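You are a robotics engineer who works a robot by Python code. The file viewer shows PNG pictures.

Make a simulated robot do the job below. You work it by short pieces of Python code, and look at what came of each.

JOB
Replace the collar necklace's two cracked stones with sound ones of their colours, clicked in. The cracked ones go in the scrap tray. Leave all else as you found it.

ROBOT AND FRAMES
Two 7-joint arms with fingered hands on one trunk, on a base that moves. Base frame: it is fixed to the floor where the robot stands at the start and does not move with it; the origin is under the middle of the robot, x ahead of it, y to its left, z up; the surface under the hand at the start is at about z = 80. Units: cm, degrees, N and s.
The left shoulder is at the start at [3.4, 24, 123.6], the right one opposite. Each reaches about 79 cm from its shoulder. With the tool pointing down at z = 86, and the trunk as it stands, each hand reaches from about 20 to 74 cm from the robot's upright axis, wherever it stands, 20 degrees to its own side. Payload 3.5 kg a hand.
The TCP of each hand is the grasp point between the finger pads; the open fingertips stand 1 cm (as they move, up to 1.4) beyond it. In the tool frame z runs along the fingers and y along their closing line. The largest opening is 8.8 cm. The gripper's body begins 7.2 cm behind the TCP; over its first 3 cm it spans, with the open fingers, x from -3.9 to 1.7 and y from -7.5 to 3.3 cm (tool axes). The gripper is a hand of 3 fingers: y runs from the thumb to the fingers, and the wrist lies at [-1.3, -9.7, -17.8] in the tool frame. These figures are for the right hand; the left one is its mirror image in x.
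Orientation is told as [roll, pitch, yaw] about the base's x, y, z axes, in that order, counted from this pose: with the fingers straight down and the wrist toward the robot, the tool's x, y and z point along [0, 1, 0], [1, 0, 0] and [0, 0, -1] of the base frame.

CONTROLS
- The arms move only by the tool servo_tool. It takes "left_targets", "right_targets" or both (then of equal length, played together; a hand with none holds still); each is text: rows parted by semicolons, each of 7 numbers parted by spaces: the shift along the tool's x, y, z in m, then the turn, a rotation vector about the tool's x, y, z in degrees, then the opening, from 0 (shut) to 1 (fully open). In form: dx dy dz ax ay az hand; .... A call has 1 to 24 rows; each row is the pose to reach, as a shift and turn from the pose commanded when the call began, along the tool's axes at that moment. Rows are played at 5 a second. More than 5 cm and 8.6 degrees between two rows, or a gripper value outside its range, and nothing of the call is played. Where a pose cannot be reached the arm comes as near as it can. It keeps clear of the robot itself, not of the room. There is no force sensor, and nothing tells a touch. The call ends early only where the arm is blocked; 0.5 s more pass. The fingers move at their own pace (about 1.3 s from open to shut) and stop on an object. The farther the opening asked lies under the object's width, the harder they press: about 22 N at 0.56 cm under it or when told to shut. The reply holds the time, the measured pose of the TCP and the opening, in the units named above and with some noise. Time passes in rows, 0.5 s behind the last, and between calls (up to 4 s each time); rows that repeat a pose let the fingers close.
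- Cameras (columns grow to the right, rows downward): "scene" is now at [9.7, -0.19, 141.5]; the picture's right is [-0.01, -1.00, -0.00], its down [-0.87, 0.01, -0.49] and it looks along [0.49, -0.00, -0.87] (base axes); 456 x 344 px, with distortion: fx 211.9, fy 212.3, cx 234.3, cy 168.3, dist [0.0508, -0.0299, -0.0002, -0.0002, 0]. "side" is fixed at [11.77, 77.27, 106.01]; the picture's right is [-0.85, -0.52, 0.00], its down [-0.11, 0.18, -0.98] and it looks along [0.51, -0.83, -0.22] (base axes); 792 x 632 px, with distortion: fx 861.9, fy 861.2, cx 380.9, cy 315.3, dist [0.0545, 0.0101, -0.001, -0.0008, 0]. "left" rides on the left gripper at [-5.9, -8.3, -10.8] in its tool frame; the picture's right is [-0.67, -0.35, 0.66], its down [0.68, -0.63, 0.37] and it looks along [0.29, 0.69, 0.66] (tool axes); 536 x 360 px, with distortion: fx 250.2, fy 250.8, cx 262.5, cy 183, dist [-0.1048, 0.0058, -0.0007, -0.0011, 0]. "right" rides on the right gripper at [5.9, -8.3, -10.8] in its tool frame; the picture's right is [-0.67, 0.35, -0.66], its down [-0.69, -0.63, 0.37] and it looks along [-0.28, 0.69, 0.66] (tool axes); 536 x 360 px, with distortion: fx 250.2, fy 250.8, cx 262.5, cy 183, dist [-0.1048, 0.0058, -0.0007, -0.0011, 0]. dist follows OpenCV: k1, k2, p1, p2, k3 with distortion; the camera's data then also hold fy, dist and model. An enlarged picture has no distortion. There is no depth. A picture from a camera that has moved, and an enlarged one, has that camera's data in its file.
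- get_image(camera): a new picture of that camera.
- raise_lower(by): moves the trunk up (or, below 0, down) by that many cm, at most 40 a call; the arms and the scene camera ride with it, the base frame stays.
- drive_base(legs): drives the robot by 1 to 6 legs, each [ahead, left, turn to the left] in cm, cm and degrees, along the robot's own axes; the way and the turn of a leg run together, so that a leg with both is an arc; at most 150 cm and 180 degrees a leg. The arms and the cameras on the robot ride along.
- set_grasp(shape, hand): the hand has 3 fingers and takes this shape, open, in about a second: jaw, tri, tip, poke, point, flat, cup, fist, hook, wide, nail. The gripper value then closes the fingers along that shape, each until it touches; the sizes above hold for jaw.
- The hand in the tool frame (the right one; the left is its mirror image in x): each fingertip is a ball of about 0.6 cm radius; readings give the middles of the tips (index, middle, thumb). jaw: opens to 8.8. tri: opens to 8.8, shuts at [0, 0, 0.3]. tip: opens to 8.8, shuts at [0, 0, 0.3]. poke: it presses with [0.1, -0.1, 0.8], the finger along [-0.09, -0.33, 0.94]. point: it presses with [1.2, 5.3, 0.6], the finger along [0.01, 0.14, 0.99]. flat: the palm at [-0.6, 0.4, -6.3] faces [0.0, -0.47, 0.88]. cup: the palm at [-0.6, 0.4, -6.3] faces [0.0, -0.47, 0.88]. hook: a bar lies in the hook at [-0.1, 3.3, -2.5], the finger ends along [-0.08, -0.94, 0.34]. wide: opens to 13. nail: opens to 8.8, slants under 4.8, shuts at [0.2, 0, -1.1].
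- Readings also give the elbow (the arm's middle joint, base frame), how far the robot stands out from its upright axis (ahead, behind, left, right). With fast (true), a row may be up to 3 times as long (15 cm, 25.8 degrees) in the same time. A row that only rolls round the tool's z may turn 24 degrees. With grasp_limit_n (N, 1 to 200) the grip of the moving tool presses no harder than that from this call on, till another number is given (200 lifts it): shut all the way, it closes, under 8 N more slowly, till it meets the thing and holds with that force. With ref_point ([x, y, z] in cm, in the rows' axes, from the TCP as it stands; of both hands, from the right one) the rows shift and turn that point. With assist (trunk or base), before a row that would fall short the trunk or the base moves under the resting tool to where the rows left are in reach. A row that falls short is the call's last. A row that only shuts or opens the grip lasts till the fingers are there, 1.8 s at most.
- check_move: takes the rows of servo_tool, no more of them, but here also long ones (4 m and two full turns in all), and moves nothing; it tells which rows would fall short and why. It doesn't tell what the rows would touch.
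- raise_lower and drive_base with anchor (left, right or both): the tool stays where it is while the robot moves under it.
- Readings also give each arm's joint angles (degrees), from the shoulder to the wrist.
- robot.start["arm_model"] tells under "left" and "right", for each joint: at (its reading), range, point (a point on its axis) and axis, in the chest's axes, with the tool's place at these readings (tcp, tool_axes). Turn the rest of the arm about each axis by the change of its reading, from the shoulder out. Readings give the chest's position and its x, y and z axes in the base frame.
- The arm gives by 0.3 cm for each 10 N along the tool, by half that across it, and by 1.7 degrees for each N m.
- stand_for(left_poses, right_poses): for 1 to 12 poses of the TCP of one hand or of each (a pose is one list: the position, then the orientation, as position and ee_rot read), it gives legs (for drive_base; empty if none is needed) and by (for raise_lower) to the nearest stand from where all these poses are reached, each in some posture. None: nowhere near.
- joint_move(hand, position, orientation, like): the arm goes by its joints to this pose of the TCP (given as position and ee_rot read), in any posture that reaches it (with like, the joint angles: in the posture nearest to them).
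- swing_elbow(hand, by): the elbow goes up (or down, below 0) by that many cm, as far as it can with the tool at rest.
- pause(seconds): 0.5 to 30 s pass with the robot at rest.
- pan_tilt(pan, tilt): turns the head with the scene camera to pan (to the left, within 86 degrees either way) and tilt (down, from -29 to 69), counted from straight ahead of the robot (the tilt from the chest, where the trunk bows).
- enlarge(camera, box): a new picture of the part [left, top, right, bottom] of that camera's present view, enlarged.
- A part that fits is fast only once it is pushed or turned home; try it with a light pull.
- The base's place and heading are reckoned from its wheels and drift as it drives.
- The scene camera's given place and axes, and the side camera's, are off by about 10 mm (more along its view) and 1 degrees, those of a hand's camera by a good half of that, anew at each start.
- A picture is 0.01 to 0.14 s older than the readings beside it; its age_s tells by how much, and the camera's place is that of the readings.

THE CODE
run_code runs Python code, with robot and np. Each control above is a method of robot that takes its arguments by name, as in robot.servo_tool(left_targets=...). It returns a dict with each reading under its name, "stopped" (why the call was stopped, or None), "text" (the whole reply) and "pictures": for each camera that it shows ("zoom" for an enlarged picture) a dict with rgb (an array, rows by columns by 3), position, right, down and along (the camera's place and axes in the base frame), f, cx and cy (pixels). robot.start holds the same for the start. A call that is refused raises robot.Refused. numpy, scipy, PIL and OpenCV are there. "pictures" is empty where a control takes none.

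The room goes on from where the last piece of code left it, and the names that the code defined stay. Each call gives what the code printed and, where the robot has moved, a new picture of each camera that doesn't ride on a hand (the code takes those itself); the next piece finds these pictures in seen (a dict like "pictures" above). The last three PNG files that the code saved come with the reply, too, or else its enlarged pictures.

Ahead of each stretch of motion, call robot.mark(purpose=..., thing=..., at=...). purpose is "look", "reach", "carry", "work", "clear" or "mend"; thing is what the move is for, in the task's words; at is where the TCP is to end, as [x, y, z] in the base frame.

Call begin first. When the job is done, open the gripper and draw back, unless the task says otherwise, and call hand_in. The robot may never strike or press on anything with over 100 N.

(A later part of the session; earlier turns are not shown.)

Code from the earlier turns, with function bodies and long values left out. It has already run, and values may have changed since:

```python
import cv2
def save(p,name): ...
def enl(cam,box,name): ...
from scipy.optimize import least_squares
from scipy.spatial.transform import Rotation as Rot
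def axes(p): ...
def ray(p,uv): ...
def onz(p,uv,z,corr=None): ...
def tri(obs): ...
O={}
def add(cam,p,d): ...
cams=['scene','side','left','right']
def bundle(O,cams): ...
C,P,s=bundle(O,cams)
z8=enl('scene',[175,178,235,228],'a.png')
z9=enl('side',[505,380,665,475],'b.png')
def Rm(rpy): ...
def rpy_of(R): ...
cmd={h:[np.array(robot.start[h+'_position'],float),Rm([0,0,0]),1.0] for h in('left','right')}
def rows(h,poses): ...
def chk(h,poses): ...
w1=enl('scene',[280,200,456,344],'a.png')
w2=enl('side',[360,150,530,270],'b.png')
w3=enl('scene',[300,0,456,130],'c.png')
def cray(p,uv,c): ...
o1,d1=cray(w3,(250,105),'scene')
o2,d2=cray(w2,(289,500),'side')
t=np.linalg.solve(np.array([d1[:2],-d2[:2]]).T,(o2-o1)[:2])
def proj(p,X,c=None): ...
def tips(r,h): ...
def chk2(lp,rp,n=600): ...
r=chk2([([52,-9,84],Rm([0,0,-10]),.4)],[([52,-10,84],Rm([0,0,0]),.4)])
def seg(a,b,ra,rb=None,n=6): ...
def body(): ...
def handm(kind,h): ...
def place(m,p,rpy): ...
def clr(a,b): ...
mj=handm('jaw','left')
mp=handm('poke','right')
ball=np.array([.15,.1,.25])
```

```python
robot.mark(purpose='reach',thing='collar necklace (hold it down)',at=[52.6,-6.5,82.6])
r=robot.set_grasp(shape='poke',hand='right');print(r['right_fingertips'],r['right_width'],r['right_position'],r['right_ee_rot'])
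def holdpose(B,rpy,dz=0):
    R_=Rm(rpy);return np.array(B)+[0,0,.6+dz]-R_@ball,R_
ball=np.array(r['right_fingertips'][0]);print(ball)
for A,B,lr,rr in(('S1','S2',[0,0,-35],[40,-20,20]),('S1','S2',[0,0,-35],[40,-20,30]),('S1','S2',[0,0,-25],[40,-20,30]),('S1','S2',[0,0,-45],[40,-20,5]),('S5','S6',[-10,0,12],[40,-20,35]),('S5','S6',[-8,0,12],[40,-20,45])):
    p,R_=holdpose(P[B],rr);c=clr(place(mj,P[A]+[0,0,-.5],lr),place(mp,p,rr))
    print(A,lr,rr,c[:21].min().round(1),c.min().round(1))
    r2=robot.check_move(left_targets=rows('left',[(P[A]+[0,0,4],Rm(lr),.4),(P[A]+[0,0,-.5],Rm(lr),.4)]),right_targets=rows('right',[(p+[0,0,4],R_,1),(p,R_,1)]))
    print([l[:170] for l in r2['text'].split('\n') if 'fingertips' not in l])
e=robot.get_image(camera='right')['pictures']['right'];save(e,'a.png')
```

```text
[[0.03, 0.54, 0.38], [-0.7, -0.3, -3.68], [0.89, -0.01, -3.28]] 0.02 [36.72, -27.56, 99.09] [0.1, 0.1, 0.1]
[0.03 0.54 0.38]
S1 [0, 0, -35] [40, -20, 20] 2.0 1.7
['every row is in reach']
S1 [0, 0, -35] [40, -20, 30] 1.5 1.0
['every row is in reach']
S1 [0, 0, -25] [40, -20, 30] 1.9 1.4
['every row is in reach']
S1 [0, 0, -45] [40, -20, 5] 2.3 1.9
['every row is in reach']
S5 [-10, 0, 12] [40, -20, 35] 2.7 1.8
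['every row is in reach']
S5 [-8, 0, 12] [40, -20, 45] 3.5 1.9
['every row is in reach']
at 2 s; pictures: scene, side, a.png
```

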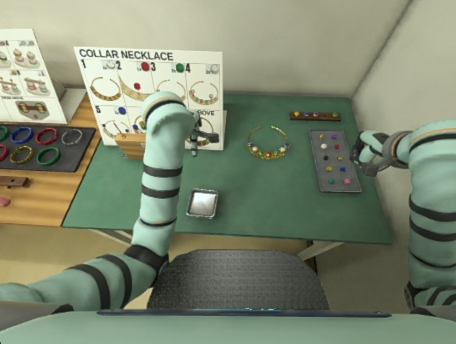

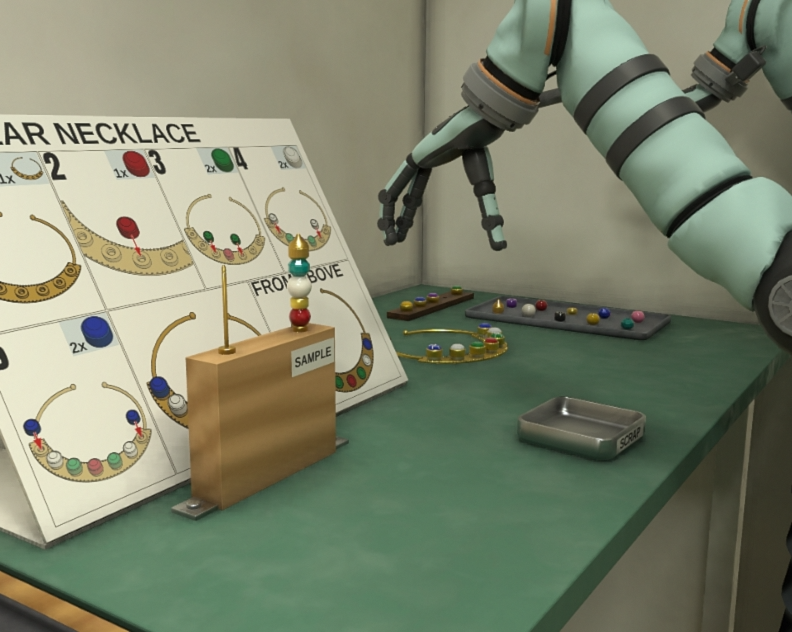

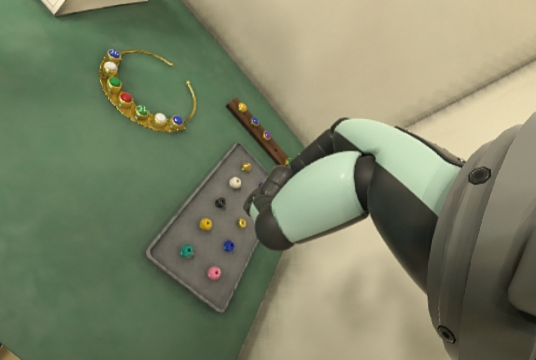

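```python
from scipy.spatial.transform import Slerp
from scipy.interpolate import CubicSpline, PchipInterpolator
AM=robot.start['arm_model']; last=r
def fk(h,q,rd):
    m=AM[h];Rr=np.eye(3);t=np.zeros(3);pts=[];ax=[]
    for i in range(7):
        p=np.array(m['point'][i]);a=np.array(m['axis'][i]);a=a/np.linalg.norm(a)
        pts.append(Rr@p+t);ax.append(Rr@a)
        Ri=Rot.from_rotvec(a*np.radians(q[i]-m['at'][i])).as_matrix()
        t=t+Rr@(p-Ri@p);Rr=Rr@Ri
    Cc=np.array(rd['chest axes']).T;c0=np.array(rd['chest position'])
    return Cc@(Rr@m['tcp']+t)+c0,Cc@Rr@np.array(m['tool_axes']).T,np.array(pts)@Cc.T+c0,np.array(ax)@Cc.T
def sim(h,poses,rd,every=2):
    q=np.array(rd[h+'_joint angles'],float)
    for k,(p,R_,g) in enumerate(poses):
        for it in range(30):
            x,Rr,pts,ax=fk(h,q,rd)
            e=np.r_[p-x,20*Rot.from_matrix(R_@Rr.T).as_rotvec()]
            J=np.r_[np.cross(ax,x-pts).T,20*ax.T]
            q+=np.degrees(J.T@np.linalg.solve(J@J.T+np.eye(6),e))*.5
        if k%every==0 or k==len(poses)-1: print(k,'elbow',pts[3].round(1),'wrist',pts[5].round(1),q.round(),np.linalg.norm(e).round(2))
def path(h,wps,n,ease=True):
    # wps: (pos, R, grip) way points; smooth curve through them, n rows
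    W=[tuple(cmd[h])]+[(np.array(p,float),R_,g) for p,R_,g in wps]
    d=[max(np.linalg.norm(b[0]-a[0]),Rot.from_matrix(a[1].T@b[1]).magnitude()*25,.3)**.75 for a,b in zip(W,W[1:])]
    s=np.r_[0,np.cumsum(d)];s/=s[-1]
    u=np.linspace(0,1,n+1)[1:]
    if ease: u=.5*u+.5*(.5-.5*np.cos(np.pi*u))
    ps=PchipInterpolator(s,np.array([w[0] for w in W]))(u)
    rv=PchipInterpolator(s,np.array([Rot.from_matrix(w[1]@W[0][1].T).as_rotvec() for w in W]))(u)
    gs=np.interp(u,s,[w[2] for w in W])
    return [(p,Rot.from_rotvec(v).as_matrix()@W[0][1],float(g)) for p,v,g in zip(ps,rv,gs)]
def steps(h,poses):
    W=[tuple(cmd[h])]+list(poses)
    return max(np.linalg.norm(b[0]-a[0]) for a,b in zip(W,W[1:])).round(2),np.degrees(max(Rot.from_matrix(a[1].T@b[1]).magnitude() for a,b in zip(W,W[1:]))).round(1)
def go(left=None,right=None,**kw):
    global last
    a={}
    if left: a['left_targets']=rows('left',left)
    if right: a['right_targets']=rows('right',right)
    r=robot.servo_tool(**a,**kw);last=r
    for h,ps in(('left',left),('right',right)):
        if ps:
            cmd[h]=[np.array(ps[-1][0],float),ps[-1][1],ps[-1][2]]
            print(h,'cmd',cmd[h][0].round(2),rpy_of(cmd[h][1]).round(1),'is',r[h+'_position'],r[h+'_ee_rot'],'w',r[h+'_width'],'elbow',r[h+'_elbow'],'tips',r[h+'_fingertips'])
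    print('stopped',r['stopped'],'t',r['t'],'out',r.get('stands out'),'chest',r.get('chest position'))
    ex=[l for l in r['text'].split('\n') if 'short' in l or 'block' in l]
    if ex: print(ex)
    return r
cmd['right'][0]=np.array([36.72,-27.57,99.07])
LR1=[0,0,-38];RR1=[40,-20,12]
ph,Rh=holdpose(P['S2'],RR1,2.2)
off_l=np.array([.2,0,0])
pl=P['S1']+[0,0,3.2]-Rm(LR1)@off_l
lp=path('left',[([50.5,0,93],Rm([0,0,-25]),.6),(pl+[0,0,3],Rm(LR1),.42),(pl,Rm(LR1),.40)],14)
rp=path('right',[([47,-16,92.5],Rm([25,-13,7]),1),(ph+[-.4,-1,2.5],Rh,1),(ph,Rh,1)],14)
print(steps('left',lp),steps('right',rp));sim('left',lp,last);sim('right',rp,last)
print([clr(place(mj,a[0],rpy_of(a[1])),place(mp,b[0],rpy_of(b[1]))).min().round(1) for a,b in zip(lp,rp)])
r2=chk2(lp,rp,200)
```

```text
(np.float64(2.46), np.float64(4.4)) (np.float64(2.95), np.float64(5.9))
0 elbow [14.8 18.5 96.1] wrist [ 36.1  11.6 114. ] [  22.   -7.  -12.  116.   29. -122.   53.] 0.0
2 elbow [16.2 18.8 96.6] wrist [ 37.6   9.7 113.4] [  25.   -6.  -14.  110.   32. -117.   50.] 0.0
4 elbow [18.2 19.1 97.6] wrist [ 39.8   7.3 112.3] [  29.   -5.  -17.  102.   34. -110.   45.] 0.0
6 elbow [20.5 19.3 98.9] wrist [ 42.5   5.1 110.6] [  34.   -3.  -20.   92.   36. -100.   38.] 0.0
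8 elbow [ 23.3  18.8 101.1] wrist [ 46.    2.8 108.3] [ 41.  -3. -22.  77.  39. -87.  28.] 0.0
10 elbow [ 24.4  18.2 102.2] wrist [ 47.7   1.8 105.7] [ 44.  -3. -24.  67.  39. -77.  21.] 0.0
12 elbow [ 24.2  18.3 102. ] wrist [ 47.7   1.8 103.6] [ 44.  -3. -25.  64.  38. -73.  19.] 0.0
13 elbow [ 24.2  18.2 102. ] wrist [ 47.7   1.8 102.8] [ 44.  -3. -25.  62.  38. -71.  18.] 0.0
0 elbow [  8.3 -35.5  96. ] wrist [ 27.7 -28.7 116.1] [   8.   22.    4.  139.   68. -128.   63.] 0.0
2 elbow [  8.2 -33.8  95.3] wrist [ 29.6 -28.2 113.6] [   7.   19.    2.  133.   60. -113.   54.] 0.0
4 elbow [  8.3 -31.8  94.7] wrist [ 32.2 -27.4 110.1] [  8.  15.   0. 125.  55. -96.  43.] 0.0
6 elbow [  8.9 -29.8  94.4] wrist [ 35.1 -26.2 105.7] [  9.  11.  -1. 114.  55. -79.  32.] 0.0
8 elbow [ 10.6 -28.3  94.5] wrist [ 38.4 -24.8 100.6] [ 12.   9.  -3. 100.  63. -64.  16.] 0.0
10 elbow [ 12.4 -27.   94.9] wrist [ 40.9 -23.1  96.5] [ 16.   7.  -4.  88.  72. -55.   2.] 0.0
12 elbow [ 13. -26.  95.] wrist [ 41.4 -22.   94.2] [ 17.   5.  -4.  82.  73. -52.  -5.] 0.0
13 elbow [ 13.1 -25.8  95. ] wrist [ 41.5 -21.8  93.4] [ 17.   5.  -4.  80.  74. -51.  -7.] 0.0
[np.float64(21.0), np.float64(19.6), np.float64(17.9), np.float64(16.2), np.float64(14.5), np.float64(12.8), np.float64(11.2), np.float64(9.7), np.float64(6.6), np.float64(4.4), np.float64(3.2), np.float64(2.3), np.float64(1.9), np.float64(1.6)]
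every row is in reach
left fingertips at the last pose, as now bent (base frame): [[58.1, -8.4, 84.9], [59.1, -7.4, 84.8], [50.6, -2.0, 85.0]]
right fingertips at the last pose, as now bent (base fram
--
at 2 s; pictures: scene, side
```

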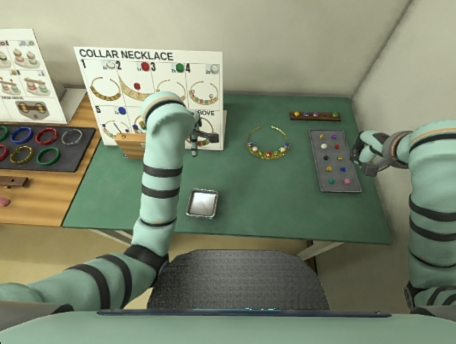

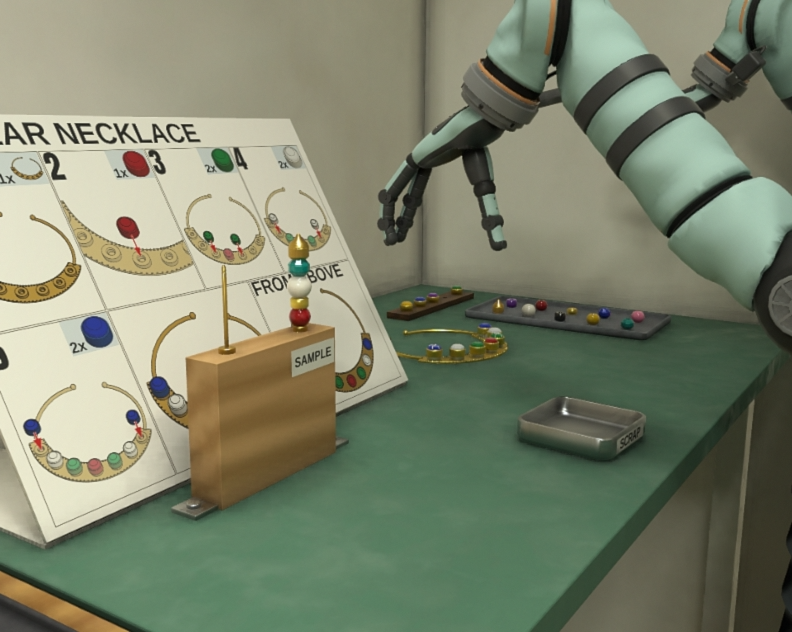

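```python
robot.mark(purpose='reach',thing='cracked blue stone',at=[float(v) for v in pl.round(1)])
r=go(lp,rp)
def zoomat(cam,X,half,name=None,p=None,c='same'):
    p=p or robot.get_image(camera=cam)['pictures'][cam]
    u,v=proj(p,X,cam if c=='same' else c);H,W=p['rgb'].shape[:2]
    hh=half*H/W
    u=min(max(u,half),W-half);v=min(max(v,hh),H-hh)
    z=robot.enlarge(camera=cam,box=[int(u-half),int(v-hh),int(u+half),int(v+hh)])['pictures']['zoom']
    if name: save(z,name)
    return z
h1s=zoomat('side',P['S1']+[-1,0,1.5],55,'a.png')
h1l=zoomat('left',P['S1']+[-1,-1,1.5],90,'b.png',c=None)
h1r=zoomat('right',P['S2']+[0,0,1.5],90,'c.png',c=None)
rh1=r
```

```text
left cmd [54.59 -5.14 84.99] [  0.   0. -38.] is [54.54, -5.09, 85.09] [-0.2, 0.0, -37.8] w 3.57 elbow [27.21, 22.16, 104.37] tips [[-0.48, 2.38, 0.3], [0.91, 2.24, 0.32], [0.0, -2.47, 0.17]]
right cmd [52.08 -6.87 84.66] [ 40. -20.  12.] is [52.08, -6.78, 84.71] [39.7, -19.7, 11.7] w 0.02 elbow [13.77, -28.97, 95.67] tips [[0.34, -0.12, 0.22], [-0.85, -0.23, -3.87], [0.54, -0.18, -3.55]]
stopped None t 5.4 out [59.8, 23.0, 30.5, 35.4] chest [-1.0, -0.09, 123.6]
at 5 s; pictures: scene, side, a.png, b.png, c.png
```

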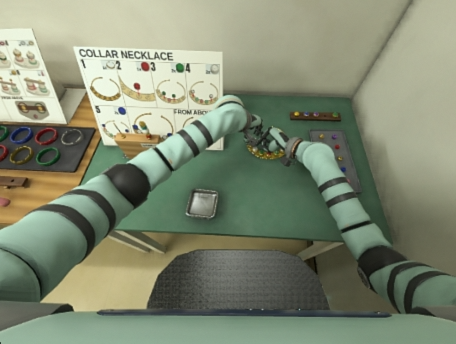

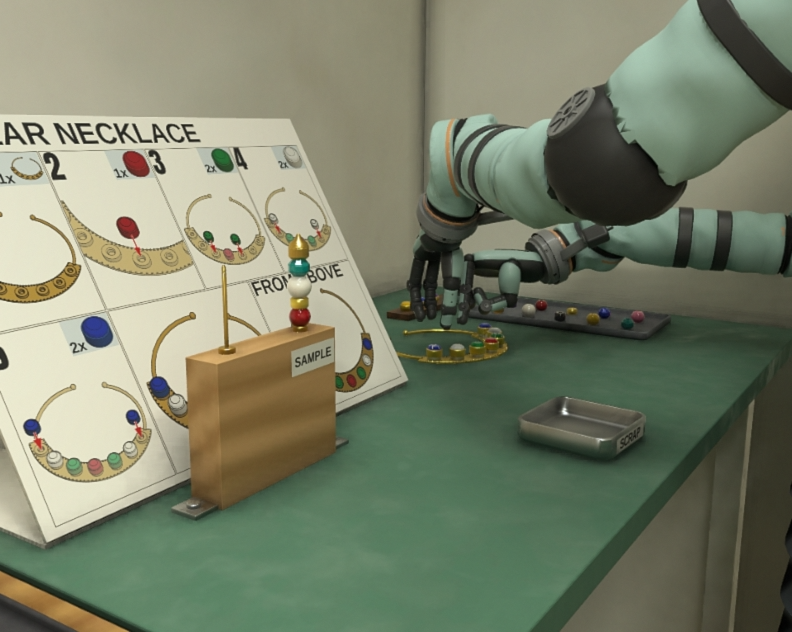

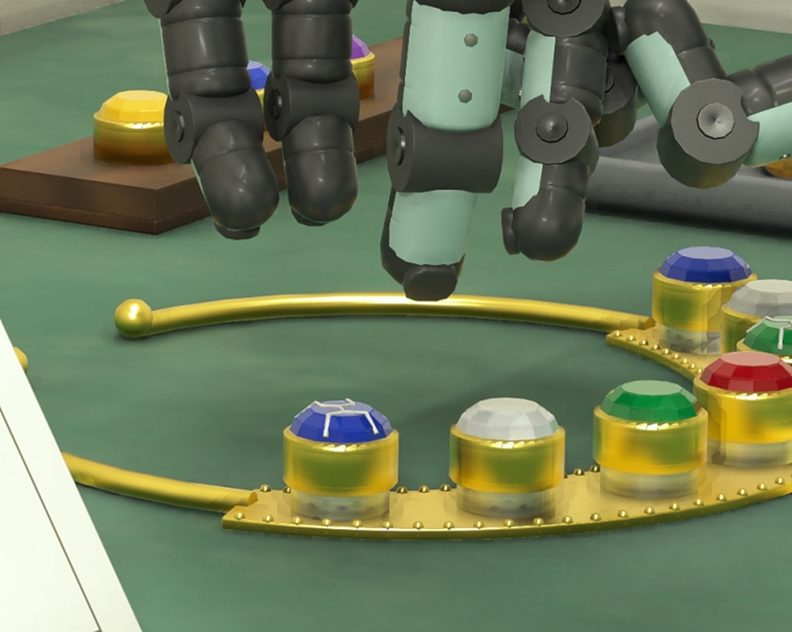

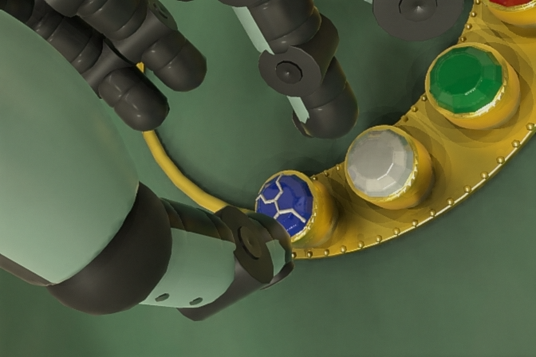

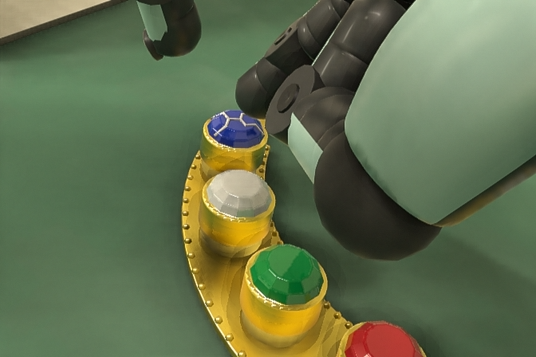

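```python
add('side',h1s,dict(S1=(341,406),S2=(507,404),S3=(650,387),S4=(748,358),S7=(704,253),bR=(133,318)))
add('left',h1l,dict(S1=(279,203),S2=(377,164),S3=(464,80)))
add('right',h1r,dict(S1=(236,122),S2=(237,186),S3=(284,266)))
KN=[]  # known points: cam, picture, uv, xyz
tl=tips(rh1,'left');trr=tips(rh1,'right');t0=tips(robot.start,'left')
KN+=[('side',h1s,(244,195),tl[1]),('side',h1s,(321,189),tl[0]),('side',h1s,(421,260),tl[2]),('side',h1s,(547,225),trr[0])]
KN+=[('left',h1l,(140,103),tl[1]),('left',h1l,(180,64),tl[0]),('left',h1l,(330,110),trr[0]),('right',h1r,(177,32),tl[2]),('right',h1r,(261,94),trr[0])]
KN+=[('side',w2,(147,450),t0[1]),('side',w2,(190,437),t0[0]),('side',w2,(635,476),t0[2])]
def cr(p,uv,k):
    A=axes(p).T
    return p['position']+A@k[:3],A@Rot.from_rotvec(k[3:]).apply(ray(p,uv))
def bundle2(O,KN,sk=.12):
    ks=list(O); x0=np.concatenate([np.zeros(24)]+[tri([(p,uv) for c,p,uv in O[k]]) for k in ks])
    pre={k:[(c,p['position'],axes(p).T,ray(p,uv)) for c,p,uv in O[k]] for k in ks}
    prk=[(c,p['position'],axes(p).T,ray(p,uv),X) for c,p,uv,X in KN]
    def res(x):
        r=[];K={c:x[6*i:6*i+6] for i,c in enumerate(cams)};Q=dict(zip(ks,x[24:].reshape(-1,3)))
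        RK={c:Rot.from_rotvec(K[c][3:]).as_matrix() for c in cams}
        for c in cams:
            s=1 if c in('scene','side') else .55
            r+=list(K[c][:3]/(np.array([.7,.7,1.2])*s))+list(K[c][3:]/np.radians(0.7*s))
        def e(c,o,A,d,X):
            d=A@RK[c]@d;v=X-o-A@K[c][:3];return v-d*(v@d)
        for k in ks:
            for c,o,A,d in pre[k]: r+=list(e(c,o,A,d,Q[k])/(.04 if c in('side','scene') else .09))
        for c,o,A,d,X in prk: r+=list(e(c,o,A,d,X)/sk)
        zs=np.array([Q['S%d'%i][2] for i in range(1,8)]);r+=list((zs-zs.mean())/0.02)
        zs=np.array([Q[i][2] for i in 'YBPG']);r+=list((zs-zs.mean())/0.02)
        return np.array(r)
    s=least_squares(res,x0,loss='soft_l1')
    return {c:s.x[6*i:6*i+6] for i,c in enumerate(cams)},dict(zip(ks,s.x[24:].reshape(-1,3))),s
K,P2,s=bundle2(O,KN);print(s.cost)
for c in K: print(c,K[c][:3].round(2),np.degrees(K[c][3:]).round(2))
for k in P2: print(k,P2[k].round(2),(P2[k]-P[k]).round(2))
for c,p,uv,X in KN:
    o,d=cr(p,uv,K[c]);v=X-o;print(c,uv,(-(v-d*(v@d))).round(2))
def tri2(obs):
    A=np.zeros((3,3));b=np.zeros(3)
    for c,p,uv in obs:
        o,d=cr(p,uv,K[c]);M=np.eye(3)-np.outer(d,d);A+=M;b+=M@o
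    return np.linalg.solve(A,b)
print('right thumb joint',tri2([('side',h1s,(714,120)),('left',h1l,(417,5))]).round(2))
print(tips(rh1,'left').round(2),tips(rh1,'right').round(2))
```

```text
22.692812134438405
scene [-0.64 -0.46 -0.51] [ 0.52 -0.7  -0.52]
side [ 0.18 -0.16 -2.07] [-0.28  0.27 -0.24]
left [-0.6   0.74 -0.35] [ 0.07  0.09 -0.2 ]
right [ 0.08  0.6  -0.99] [0.11 0.09 0.  ]
S1 [54.39 -4.59 81.9 ] [-0.32  0.39  0.11]
S2 [52.24 -6.09 81.9 ] [-0.37  0.39  0.11]
S3 [50.81 -8.27 81.9 ] [-0.4   0.35  0.11]
S4 [ 50.26 -10.8   81.9 ] [-0.4   0.32  0.11]
S5 [ 50.66 -13.4   81.9 ] [-0.4   0.27  0.11]
S6 [ 51.94 -15.6   81.9 ] [-0.38  0.28  0.12]
S7 [ 54.03 -17.3   81.89] [-0.35  0.25  0.11]
bL [63.2  -9.21 80.53] [-0.23  0.35  0.1 ]
bR [ 63.18 -13.33  80.34] [-0.22  0.27  0.01]
Y [ 68.34 -22.63  82.05] [-0.14  0.21  0.1 ]
B [ 68.21 -26.22  82.05] [-0.17  0.19  0.1 ]
P [ 68.07 -29.78  82.05] [-0.18  0.14  0.1 ]
G [ 67.74 -36.94  82.05] [-0.21  0.08  0.1 ]
H [ 68.01 -33.55  80.86] [-0.19  0.09  0.04]
cone [ 57.95 -30.23  82.31] [-0.34  0.14  0.12]
side (244, 195) [-0.04 -0.02 -0.01]
side (321, 189) [-0.05 -0.01 -0.07]
side (421, 260) [-0.06  0.03 -0.23]
side (547, 225) [-0.05 -0.04  0.05]
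left (140, 103) [ 0.09 -0.07  0.11]
left (180, 64) [ 0.02 -0.    0.02]
left (330, 110) [ 0.02 -0.03  0.02]
right (177, 32) [-0.03  0.06  0.02]
right (261, 94) [0.06 0.03 0.11]
side (147, 450) [0.01 0.01 0.02]
side (190, 437) [-0.06 -0.03 -0.03]
side (635, 476) [ 0.03  0.03 -0.11]
right thumb joint [49.77 -8.   86.4 ]
[[56.13 -6.93 84.79]
 [56.87 -5.74 84.77]
 [52.59 -3.58 84.92]] [[ 51.87  -6.41  84.71]
 [ 51.7  -10.05  86.92]
 [ 51.27  -8.84  87.55]]
at 5 s; pictures: none, as the robot has not moved
```

```python
P=P2
ball=np.array([.34,-.12,.22]);off_l=np.array([.15,0,0])
ph,Rh=holdpose(P['S2'],RR1,-.3)
pl=P['S1']+[0,0,-.5]-Rm(LR1)@off_l
lp=path('left',[(pl+[0,0,1.8],Rm(LR1),.38),(pl,Rm(LR1),.36)],7)
rp=path('right',[(ph+[0,0,1.2],Rh,1),(ph,Rh,1)],7)
robot.mark(purpose='reach',thing='cracked blue stone',at=[float(v) for v in pl.round(1)])
r=go(lp,rp)
h2s=zoomat('side',P['S1']+[-1,0,.5],45,'a.png')
h2l=zoomat('left',P['S1']+[-1,-1,0],80,'b.png',c=None)
h2r=zoomat('right',P['S2']+[0,0,0],80,'c.png',c=None)
rh2=r;print(tips(r,'left').round(2),tips(r,'right').round(2))
```

```text
left cmd [54.3  -4.71 81.4 ] [  0.   0. -38.] is [54.33, -4.66, 81.5] [-0.2, 0.0, -37.9] w 3.26 elbow [26.4, 21.83, 103.69] tips [[-0.51, 2.18, 0.31], [0.92, 2.16, 0.34], [0.02, -2.31, 0.16]]
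right cmd [52.45 -6.45 82.19] [ 40. -20.  12.] is [52.4, -6.35, 82.5] [39.8, -19.7, 11.8] w 0.02 elbow [13.84, -28.91, 95.88] tips [[0.19, 0.0, 0.19], [-0.85, -0.23, -3.87], [0.54, -0.18, -3.55]]
stopped None t 7.3 out [59.4, 23.0, 30.3, 35.3] chest [-1.01, -0.09, 123.6]
[[55.74 -6.4  81.19]
 [56.6  -5.26 81.16]
 [52.52 -3.23 81.34]] [[52.35 -6.09 82.48]
 [52.03 -9.63 84.71]
 [51.6  -8.41 85.33]]
at 7 s; pictures: scene, side, a.png, b.png, c.png
```

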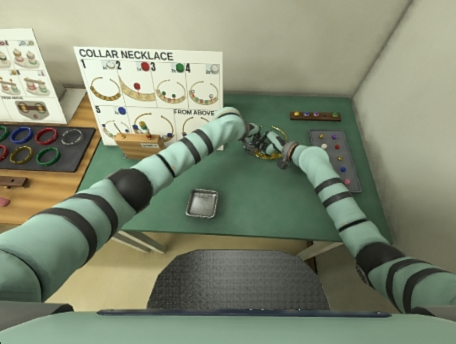

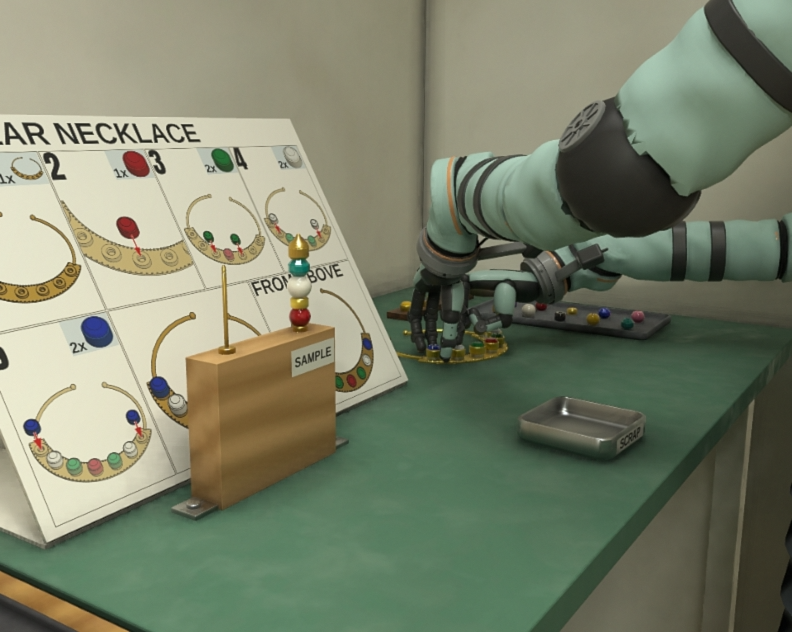

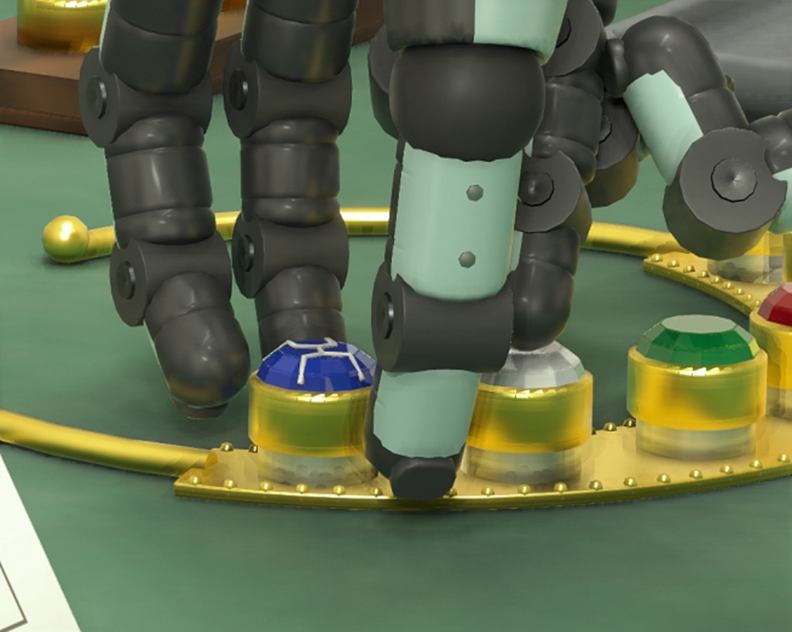

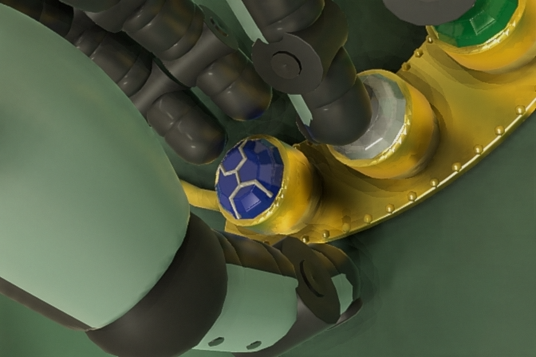

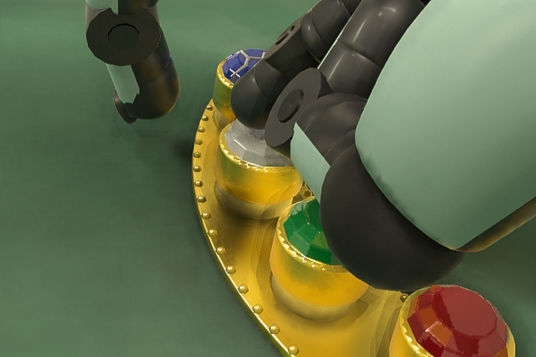

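```python
robot.mark(purpose='work',thing='cracked blue stone',at=[float(v) for v in (pl+[0,0,1.5]).round(1)])
pg=pl+[0,0,-.1]
r=go([(pg,Rm(LR1),.25),(pg,Rm(LR1),0)])
if 1.2<r['left_width']<2.2:
    r=go([(pg+[0,0,dz],Rm(LR1),0) for dz in(.2,.45,.75,1.1,1.5)])
h3s=zoomat('side',P['S1']+[-1,0,.5],45,'a.png')
h3l=zoomat('left',P['S1']+[-1,-1,0],80,'b.png',c=None)
h3r=zoomat('right',P['S2']+[0,0,0],80,'c.png',c=None)
rh3=r;print(tips(r,'left').round(2),tips(r,'right').round(2))
```

```text
left cmd [54.3  -4.71 81.3 ] [  0.   0. -38.] is [54.2, -4.59, 81.28] [-0.2, 0.0, -37.8] w 1.18 elbow [26.4, 21.83, 103.69] tips [[-0.57, 1.06, 0.26], [0.97, 0.97, 0.24], [-0.17, -1.16, 0.22]]
stopped None t 9.0 out [58.8, 23.0, 30.3, 35.3] chest [-1.0, -0.08, 123.59]
[[54.69 -5.69 81.02]
 [55.56 -4.42 81.04]
 [53.18 -4.01 81.06]] [[52.52 -6.03 82.42]
 [52.03 -9.66 84.66]
 [51.61 -8.45 85.29]]
at 9 s; pictures: scene, side, a.png, b.png, c.png
```

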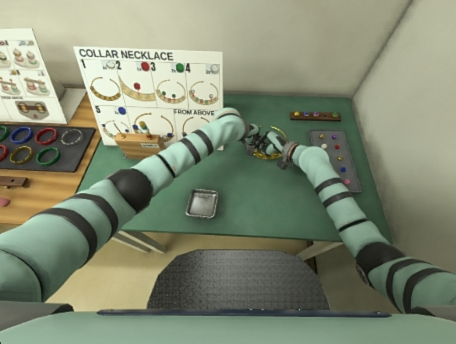

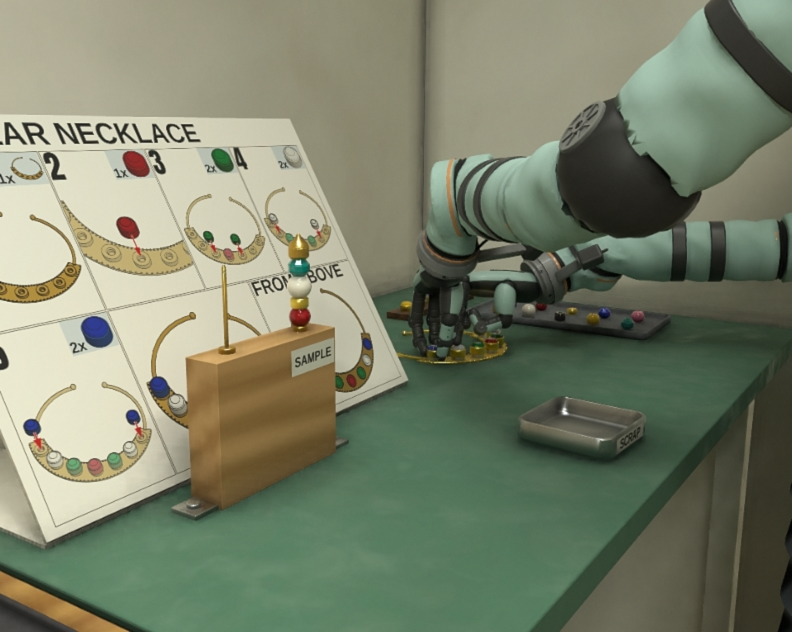

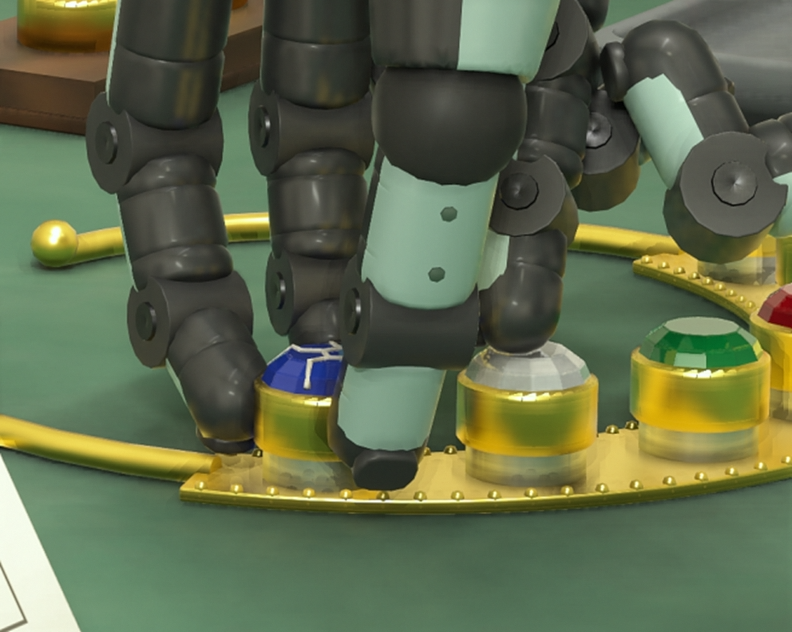

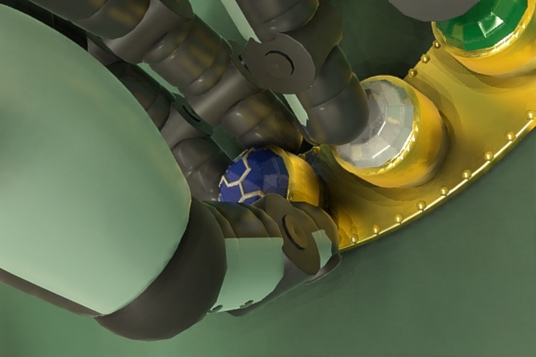

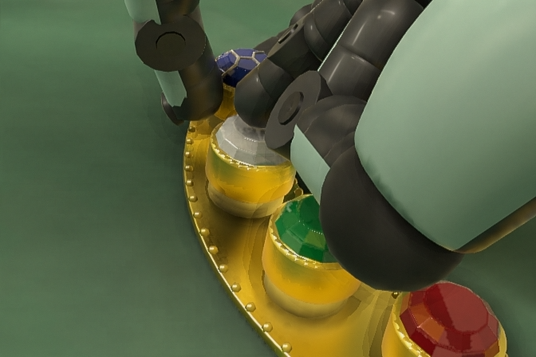

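```python
r=go([(pg+[0,0,dz],Rm(LR1),0) for dz in(.2,.45,.75,1.1,1.5)])
h3s=zoomat('side',P['S1']+[-1,0,.5],45,'a.png')
h3l=zoomat('left',P['S1']+[-1,-1,0],80,'b.png',c=None)
h3r=zoomat('right',P['S2']+[0,0,0],80,'c.png',c=None)
rh3=r;print(tips(r,'left').round(2),tips(r,'right').round(2))
```

```text
left cmd [54.3  -4.71 82.8 ] [  0.   0. -38.] is [54.45, -4.63, 82.81] [-0.1, 0.1, -37.8] w 0.93 elbow [26.6, 22.2, 103.5] tips [[-0.33, 0.97, 0.26], [1.05, 0.96, 0.44], [-0.05, -1.22, 0.14]]
stopped None t 10.3 out [58.8, 23.0, 30.4, 35.3] chest [-1.0, -0.08, 123.6]
[[55.01 -5.49 82.55]
 [55.85 -4.39 82.37]
 [53.46 -3.92 82.67]] [[52.38 -5.99 82.39]
 [52.04 -9.67 84.68]
 [51.62 -8.46 85.31]]
at 10 s; pictures: scene, side, a.png, b.png, c.png
```

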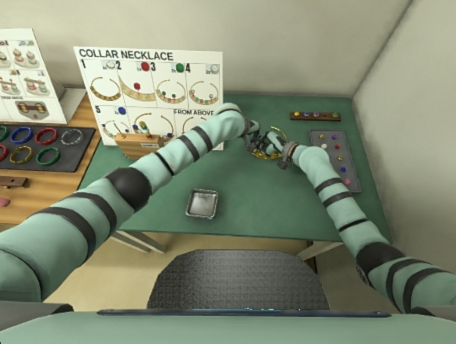

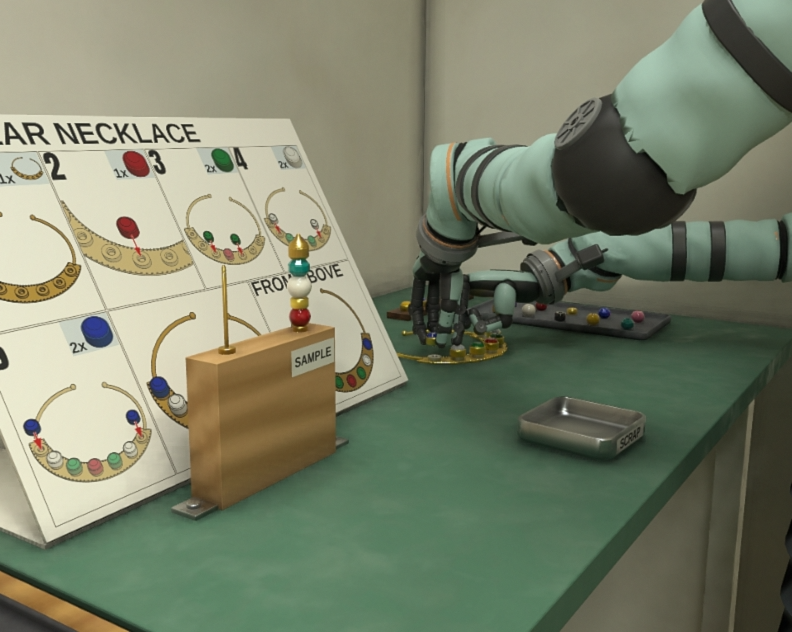

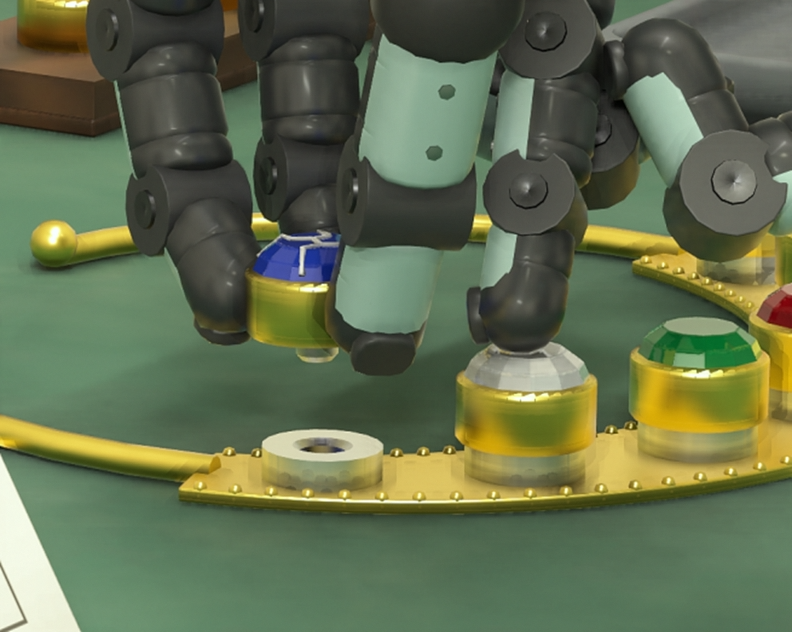

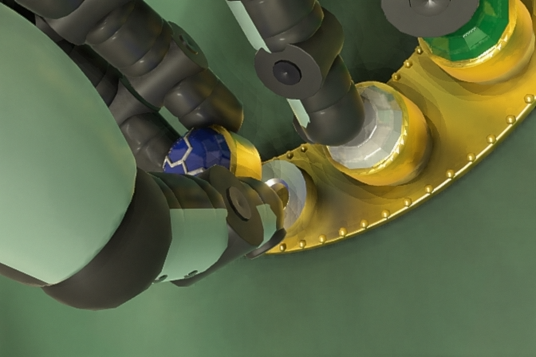

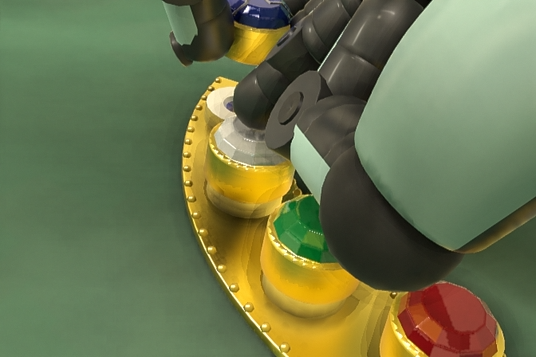

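```python
def onz2(c,p,uv,z):
    o,d=cr(p,uv,K[c]);return o+d*(z-o[2])/d[2]
tr=np.mean([onz2('scene',z8,uv,82.1) for uv in[(133,70),(323,88),(297,276),(93,258)]],axis=0);print('tray',tr)
print('tray by side',np.mean([onz2('side',z9,uv,82.1) for uv in[(64,272),(697,255)]],axis=0))
RR5=[40,-20,40]
ph,Rh=holdpose(P['S6'],RR5,1.8)
T1=np.array([tr[0]+.6,tr[1]+1.5,81.75]);RT=Rm([0,0,-25])
lp=path('left',[(cmd['left'][0]+[-1,.8,3],Rm(LR1),0),([43,4,87.5],Rm([0,0,-31]),0),(T1+[.6,-.3,3.5],RT,0),(T1,RT,0)],16)
c0=cmd['right'][0]
rp=path('right',[(c0+[0,-.2,1.6],cmd['right'][1],1),((c0+ph)/2+[0,0,2.2],Rm([40,-20,26]),1),(ph,Rh,1)],16)
print(steps('left',lp),steps('right',rp));sim('left',lp,last,5);sim('right',rp,last,5)
print([clr(place(mj,a[0],rpy_of(a[1])),place(mp,b[0],rpy_of(b[1]))).min().round(1) for a,b in zip(lp,rp)])
r2=robot.check_move(left_targets=rows('left',lp),right_targets=rows('right',rp));print(r2['text'][:150])
if r2['text'].startswith('every'):
    robot.mark(purpose='carry',thing='cracked blue stone to the scrap tray',at=[float(v) for v in T1.round(1)])
    r=go(lp,rp)
    a=zoomat('side',T1,80,'a.png')
    b=zoomat('left',T1,130,'b.png',c=None)
    h4r=zoomat('right',P['S5']+[0,0,0],110,'c.png',c=None);rh4=r
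```

```text
tray [32.52080862 10.35327335 82.1       ]
tray by side [32.20458692 10.58834193 82.1       ]
(np.float64(3.33), np.float64(1.9)) (np.float64(1.09), np.float64(3.5))
0 elbow [ 26.8  22.3 103.8] wrist [ 47.3   2.4 101.6] [ 49.   8. -45.  63.  47. -63.  29.] 0.0
5 elbow [ 22.9  28.6 100.6] wrist [ 40.9   6.6 104.9] [ 38.  17. -43.  92.  47. -81.  44.] 0.0
10 elbow [11.2 37.7 97.7] wrist [ 27.9  15.2 104.3] [ 14.  31. -41. 125.  41. -90.  56.] 0.0
15 elbow [ 7.  39.5 97.8] wrist [24.9 17.1 99.5] [  7.  35. -43. 123.  31. -78.  54.] 0.0
0 elbow [ 14.4 -28.7  95.8] wrist [ 41.8 -21.4  91.3] [ 19.  12. -15.  75.  80. -39. -10.] 0.0
5 elbow [ 15.2 -30.8  96.5] wrist [ 42.9 -23.8  93.5] [ 21.  16. -15.  77.  87. -45.  -9.] 0.0
10 elbow [ 19.1 -33.1  99.2] wrist [ 47.2 -30.4  94. ] [ 28.  22. -11.  63. 112. -67. -23.] 0.0
15 elbow [ 22.5 -32.9 101.7] wrist [ 49.9 -34.   93. ] [ 36.  23. -10.  47. 123. -83. -31.] 0.0
[np.float64(1.6), np.float64(1.3), np.float64(1.2), np.float64(1.5), np.float64(2.8), np.float64(5.4), np.float64(8.8), np.float64(12.1), np.float64(15.5), np.float64(19.1), np.float64(22.4), np.float64(24.9), np.float64(26.2), np.float64(27.0), np.float64(27.5), np.float64(27.8)]
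every row is in reach
left fingertips at the last pose, as now bent (base frame): [[33.8, 11.2, 81.6], [34.4, 12.4, 81.5], [32.0, 12.5, 81.7]]
right f
left cmd [33.12 11.85 81.75] [  0.   0. -25.] is [33.06, 12.04, 81.76] [0.2, 0.1, -25.3] w 0.95 elbow [7.2, 39.78, 98.18] tips [[-0.52, 0.9, 0.38], [0.92, 1.15, 0.22], [0.19, -1.19, 0.16]]
right cmd [ 52.3  -15.83  84.29] [ 40. -20.  40.] is [52.31, -15.78, 84.45] [40.4, -20.0, 39.6] w 0.02 elbow [22.21, -33.29, 101.6] tips [[0.2, -0.05, 0.16], [-0.85, -0.23, -3.87], [0.54, -0.18, -3.55]]
stopped None t 13.9 out [57.6, 23.0, 47.4, 40.0] chest [-0.98, 0.02, 123.63]
at 14 s; pictures: scene, side, a.png, b.png, c.png
```

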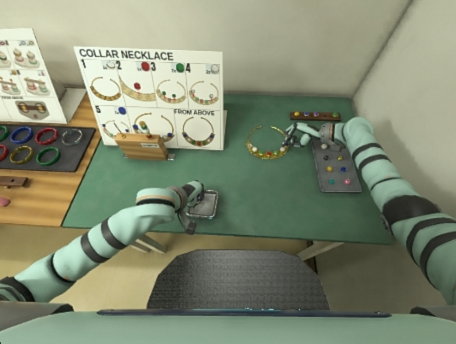

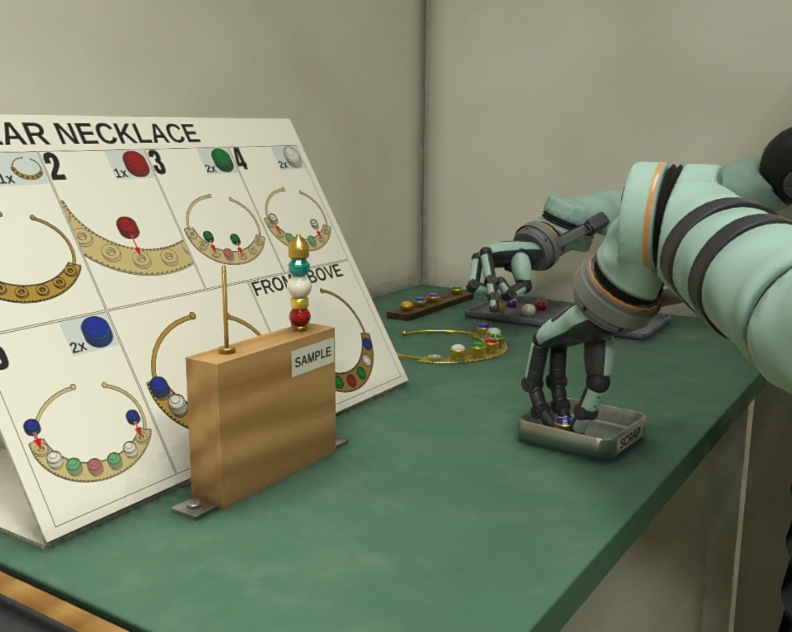

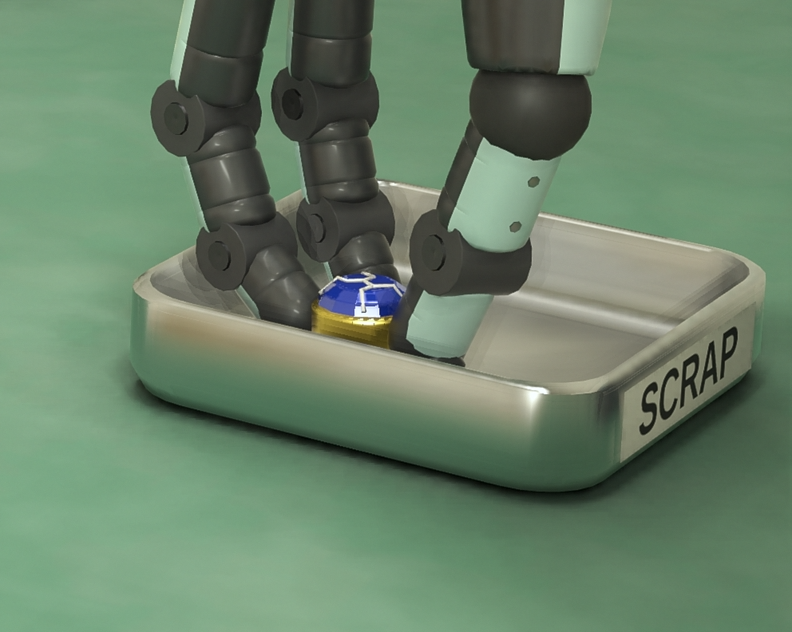

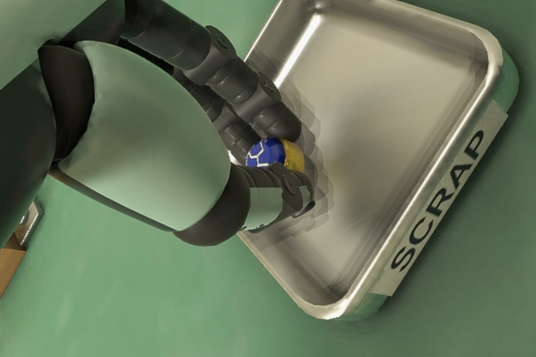

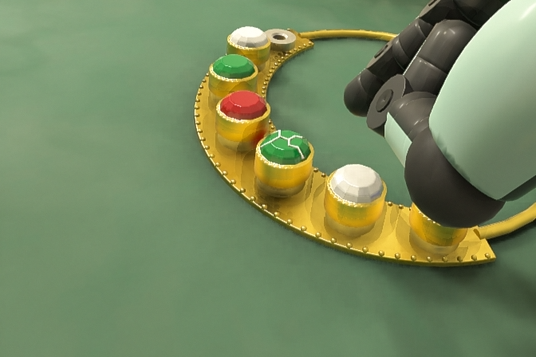

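```python
for k,uv in dict(S2=(248,34),S3=(233,62),S4=(242,100),S5=(285,141),S6=(355,177)).items(): print(k,(onz2('right',h4r,uv,81.9)-P[k]).round(2))
LR5=[-8,0,12]
pl=P['S5']+[0,0,2.9]-Rm(LR5)@off_l
robot.mark(purpose='clear',thing='cracked blue stone',at=[float(v) for v in (T1+[0,0,4]).round(1)])
Tb=T1+[-.3,0,-.1]
rel=[(Tb,RT,.27)]
r=go(rel)
lp=path('left',[(Tb+[0,-.2,3.5],RT,.29),([42,-1,88.5],Rm([-4,0,-8]),.36),(pl+[-.8,.8,2.2],Rm(LR5),.36),(pl,Rm(LR5),.36)],17)
print(steps('left',lp));sim('left',lp,last,4)
hb=place(mp,cmd['right'][0],RR5)
print([clr(place(mj,a[0],rpy_of(a[1])),hb).min().round(1) for a in lp])
r2=robot.check_move(left_targets=rows('left',lp));print(r2['text'][:250])
if r2['text'].startswith('every'):
    robot.mark(purpose='reach',thing='cracked green stone',at=[float(v) for v in pl.round(1)])
    r=go(lp)
    h5s=zoomat('side',P['S5']+[0,0,1.5],45,'a.png')
    h5l=zoomat('left',P['S5']+[0,0,1],80,'b.png',c=None)
    h5r=zoomat('right',P['S5']+[0,0,1],90,'c.png',c=None);rh5=r
    print(tips(r,'left').round(2),tips(r,'right').round(2))
```

```text
S2 [-0.18 -0.05  0.  ]
S3 [-0.09  0.02  0.  ]
S4 [-0.06 -0.02  0.  ]
S5 [ 0.05  0.02 -0.  ]
S6 [ 0.07 -0.03  0.  ]
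left cmd [32.82 11.85 81.65] [  0.   0. -25.] is [32.82, 12.0, 81.71] [0.2, 0.2, -25.2] w 1.3 elbow [7.11, 39.86, 98.32] tips [[-0.65, 1.13, 0.33], [0.89, 1.21, 0.42], [0.14, -1.34, 0.21]]
stopped None t 14.5 out [57.6, 23.0, 47.5, 40.0] chest [-1.01, 0.03, 123.63]
(np.float64(3.77), np.float64(5.3))
0 elbow [ 7.4 40.  98.1] wrist [ 24.6  17.1 100.5] [  7.  36. -44. 125.  32. -81.  56.] 0.0
4 elbow [ 9.7 37.4 97.1] wrist [ 25.8  14.7 104.4] [ 11.  30. -42. 128.  38. -94.  62.] 0.0
8 elbow [16.7 24.2 96.3] wrist [ 32.9   2.6 106.2] [  26.    6.  -41.  105.   30. -104.   77.] 0.0
12 elbow [ 21.4  13.6 101.4] wrist [ 38.5  -9.2 105.1] [ 42. -12. -40.  70.  16. -97.  96.] 0.0
16 elbow [ 23.2  11.  104.3] wrist [ 40.4 -11.9 102.3] [ 50. -16. -41.  52.  13. -85.  99.] 0.0
[np.float64(28.0), np.float64(28.1), np.float64(28.1), np.float64(27.6), np.float64(26.1), np.float64(23.6), np.float64(20.5), np.float64(17.4), np.float64(14.7), np.float64(11.9), np.float64(9.0), np.float64(6.4), np.float64(4.2), np.float64(2.8), np.float64(1.9), np.float64(1.2), np.float64(0.8)]
every row is in reach
left fingertips at the last pose, as now bent (base frame): [[52.2, -13.8, 84.7], [52.2, -12.3, 84.4], [49.0, -13.6, 84.7]]
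left cmd [ 50.69 -13.54  84.82] [-8. -0. 12.] is [50.64, -13.57, 84.89] [-7.8, 0.3, 12.1] w 3.23 elbow [27.27, 13.13, 106.79] tips [[-0.49, 2.08, 0.35], [0.89, 2.15, 0.21], [-0.01, -2.21, 0.21]]
stopped None t 18.6 out [57.6, 23.0, 31.2, 40.1] chest [-1.04, -0.26, 123.57]
[[ 52.78 -13.66  84.6 ]
 [ 52.56 -12.29  84.55]
 [ 48.49 -14.07  84.69]] [[ 52.11 -15.59  84.56]
 [ 53.52 -18.85  86.74]
 [ 52.58 -18.    87.37]]
at 19 s; pictures: scene, side, a.png, b.png, c.png
```

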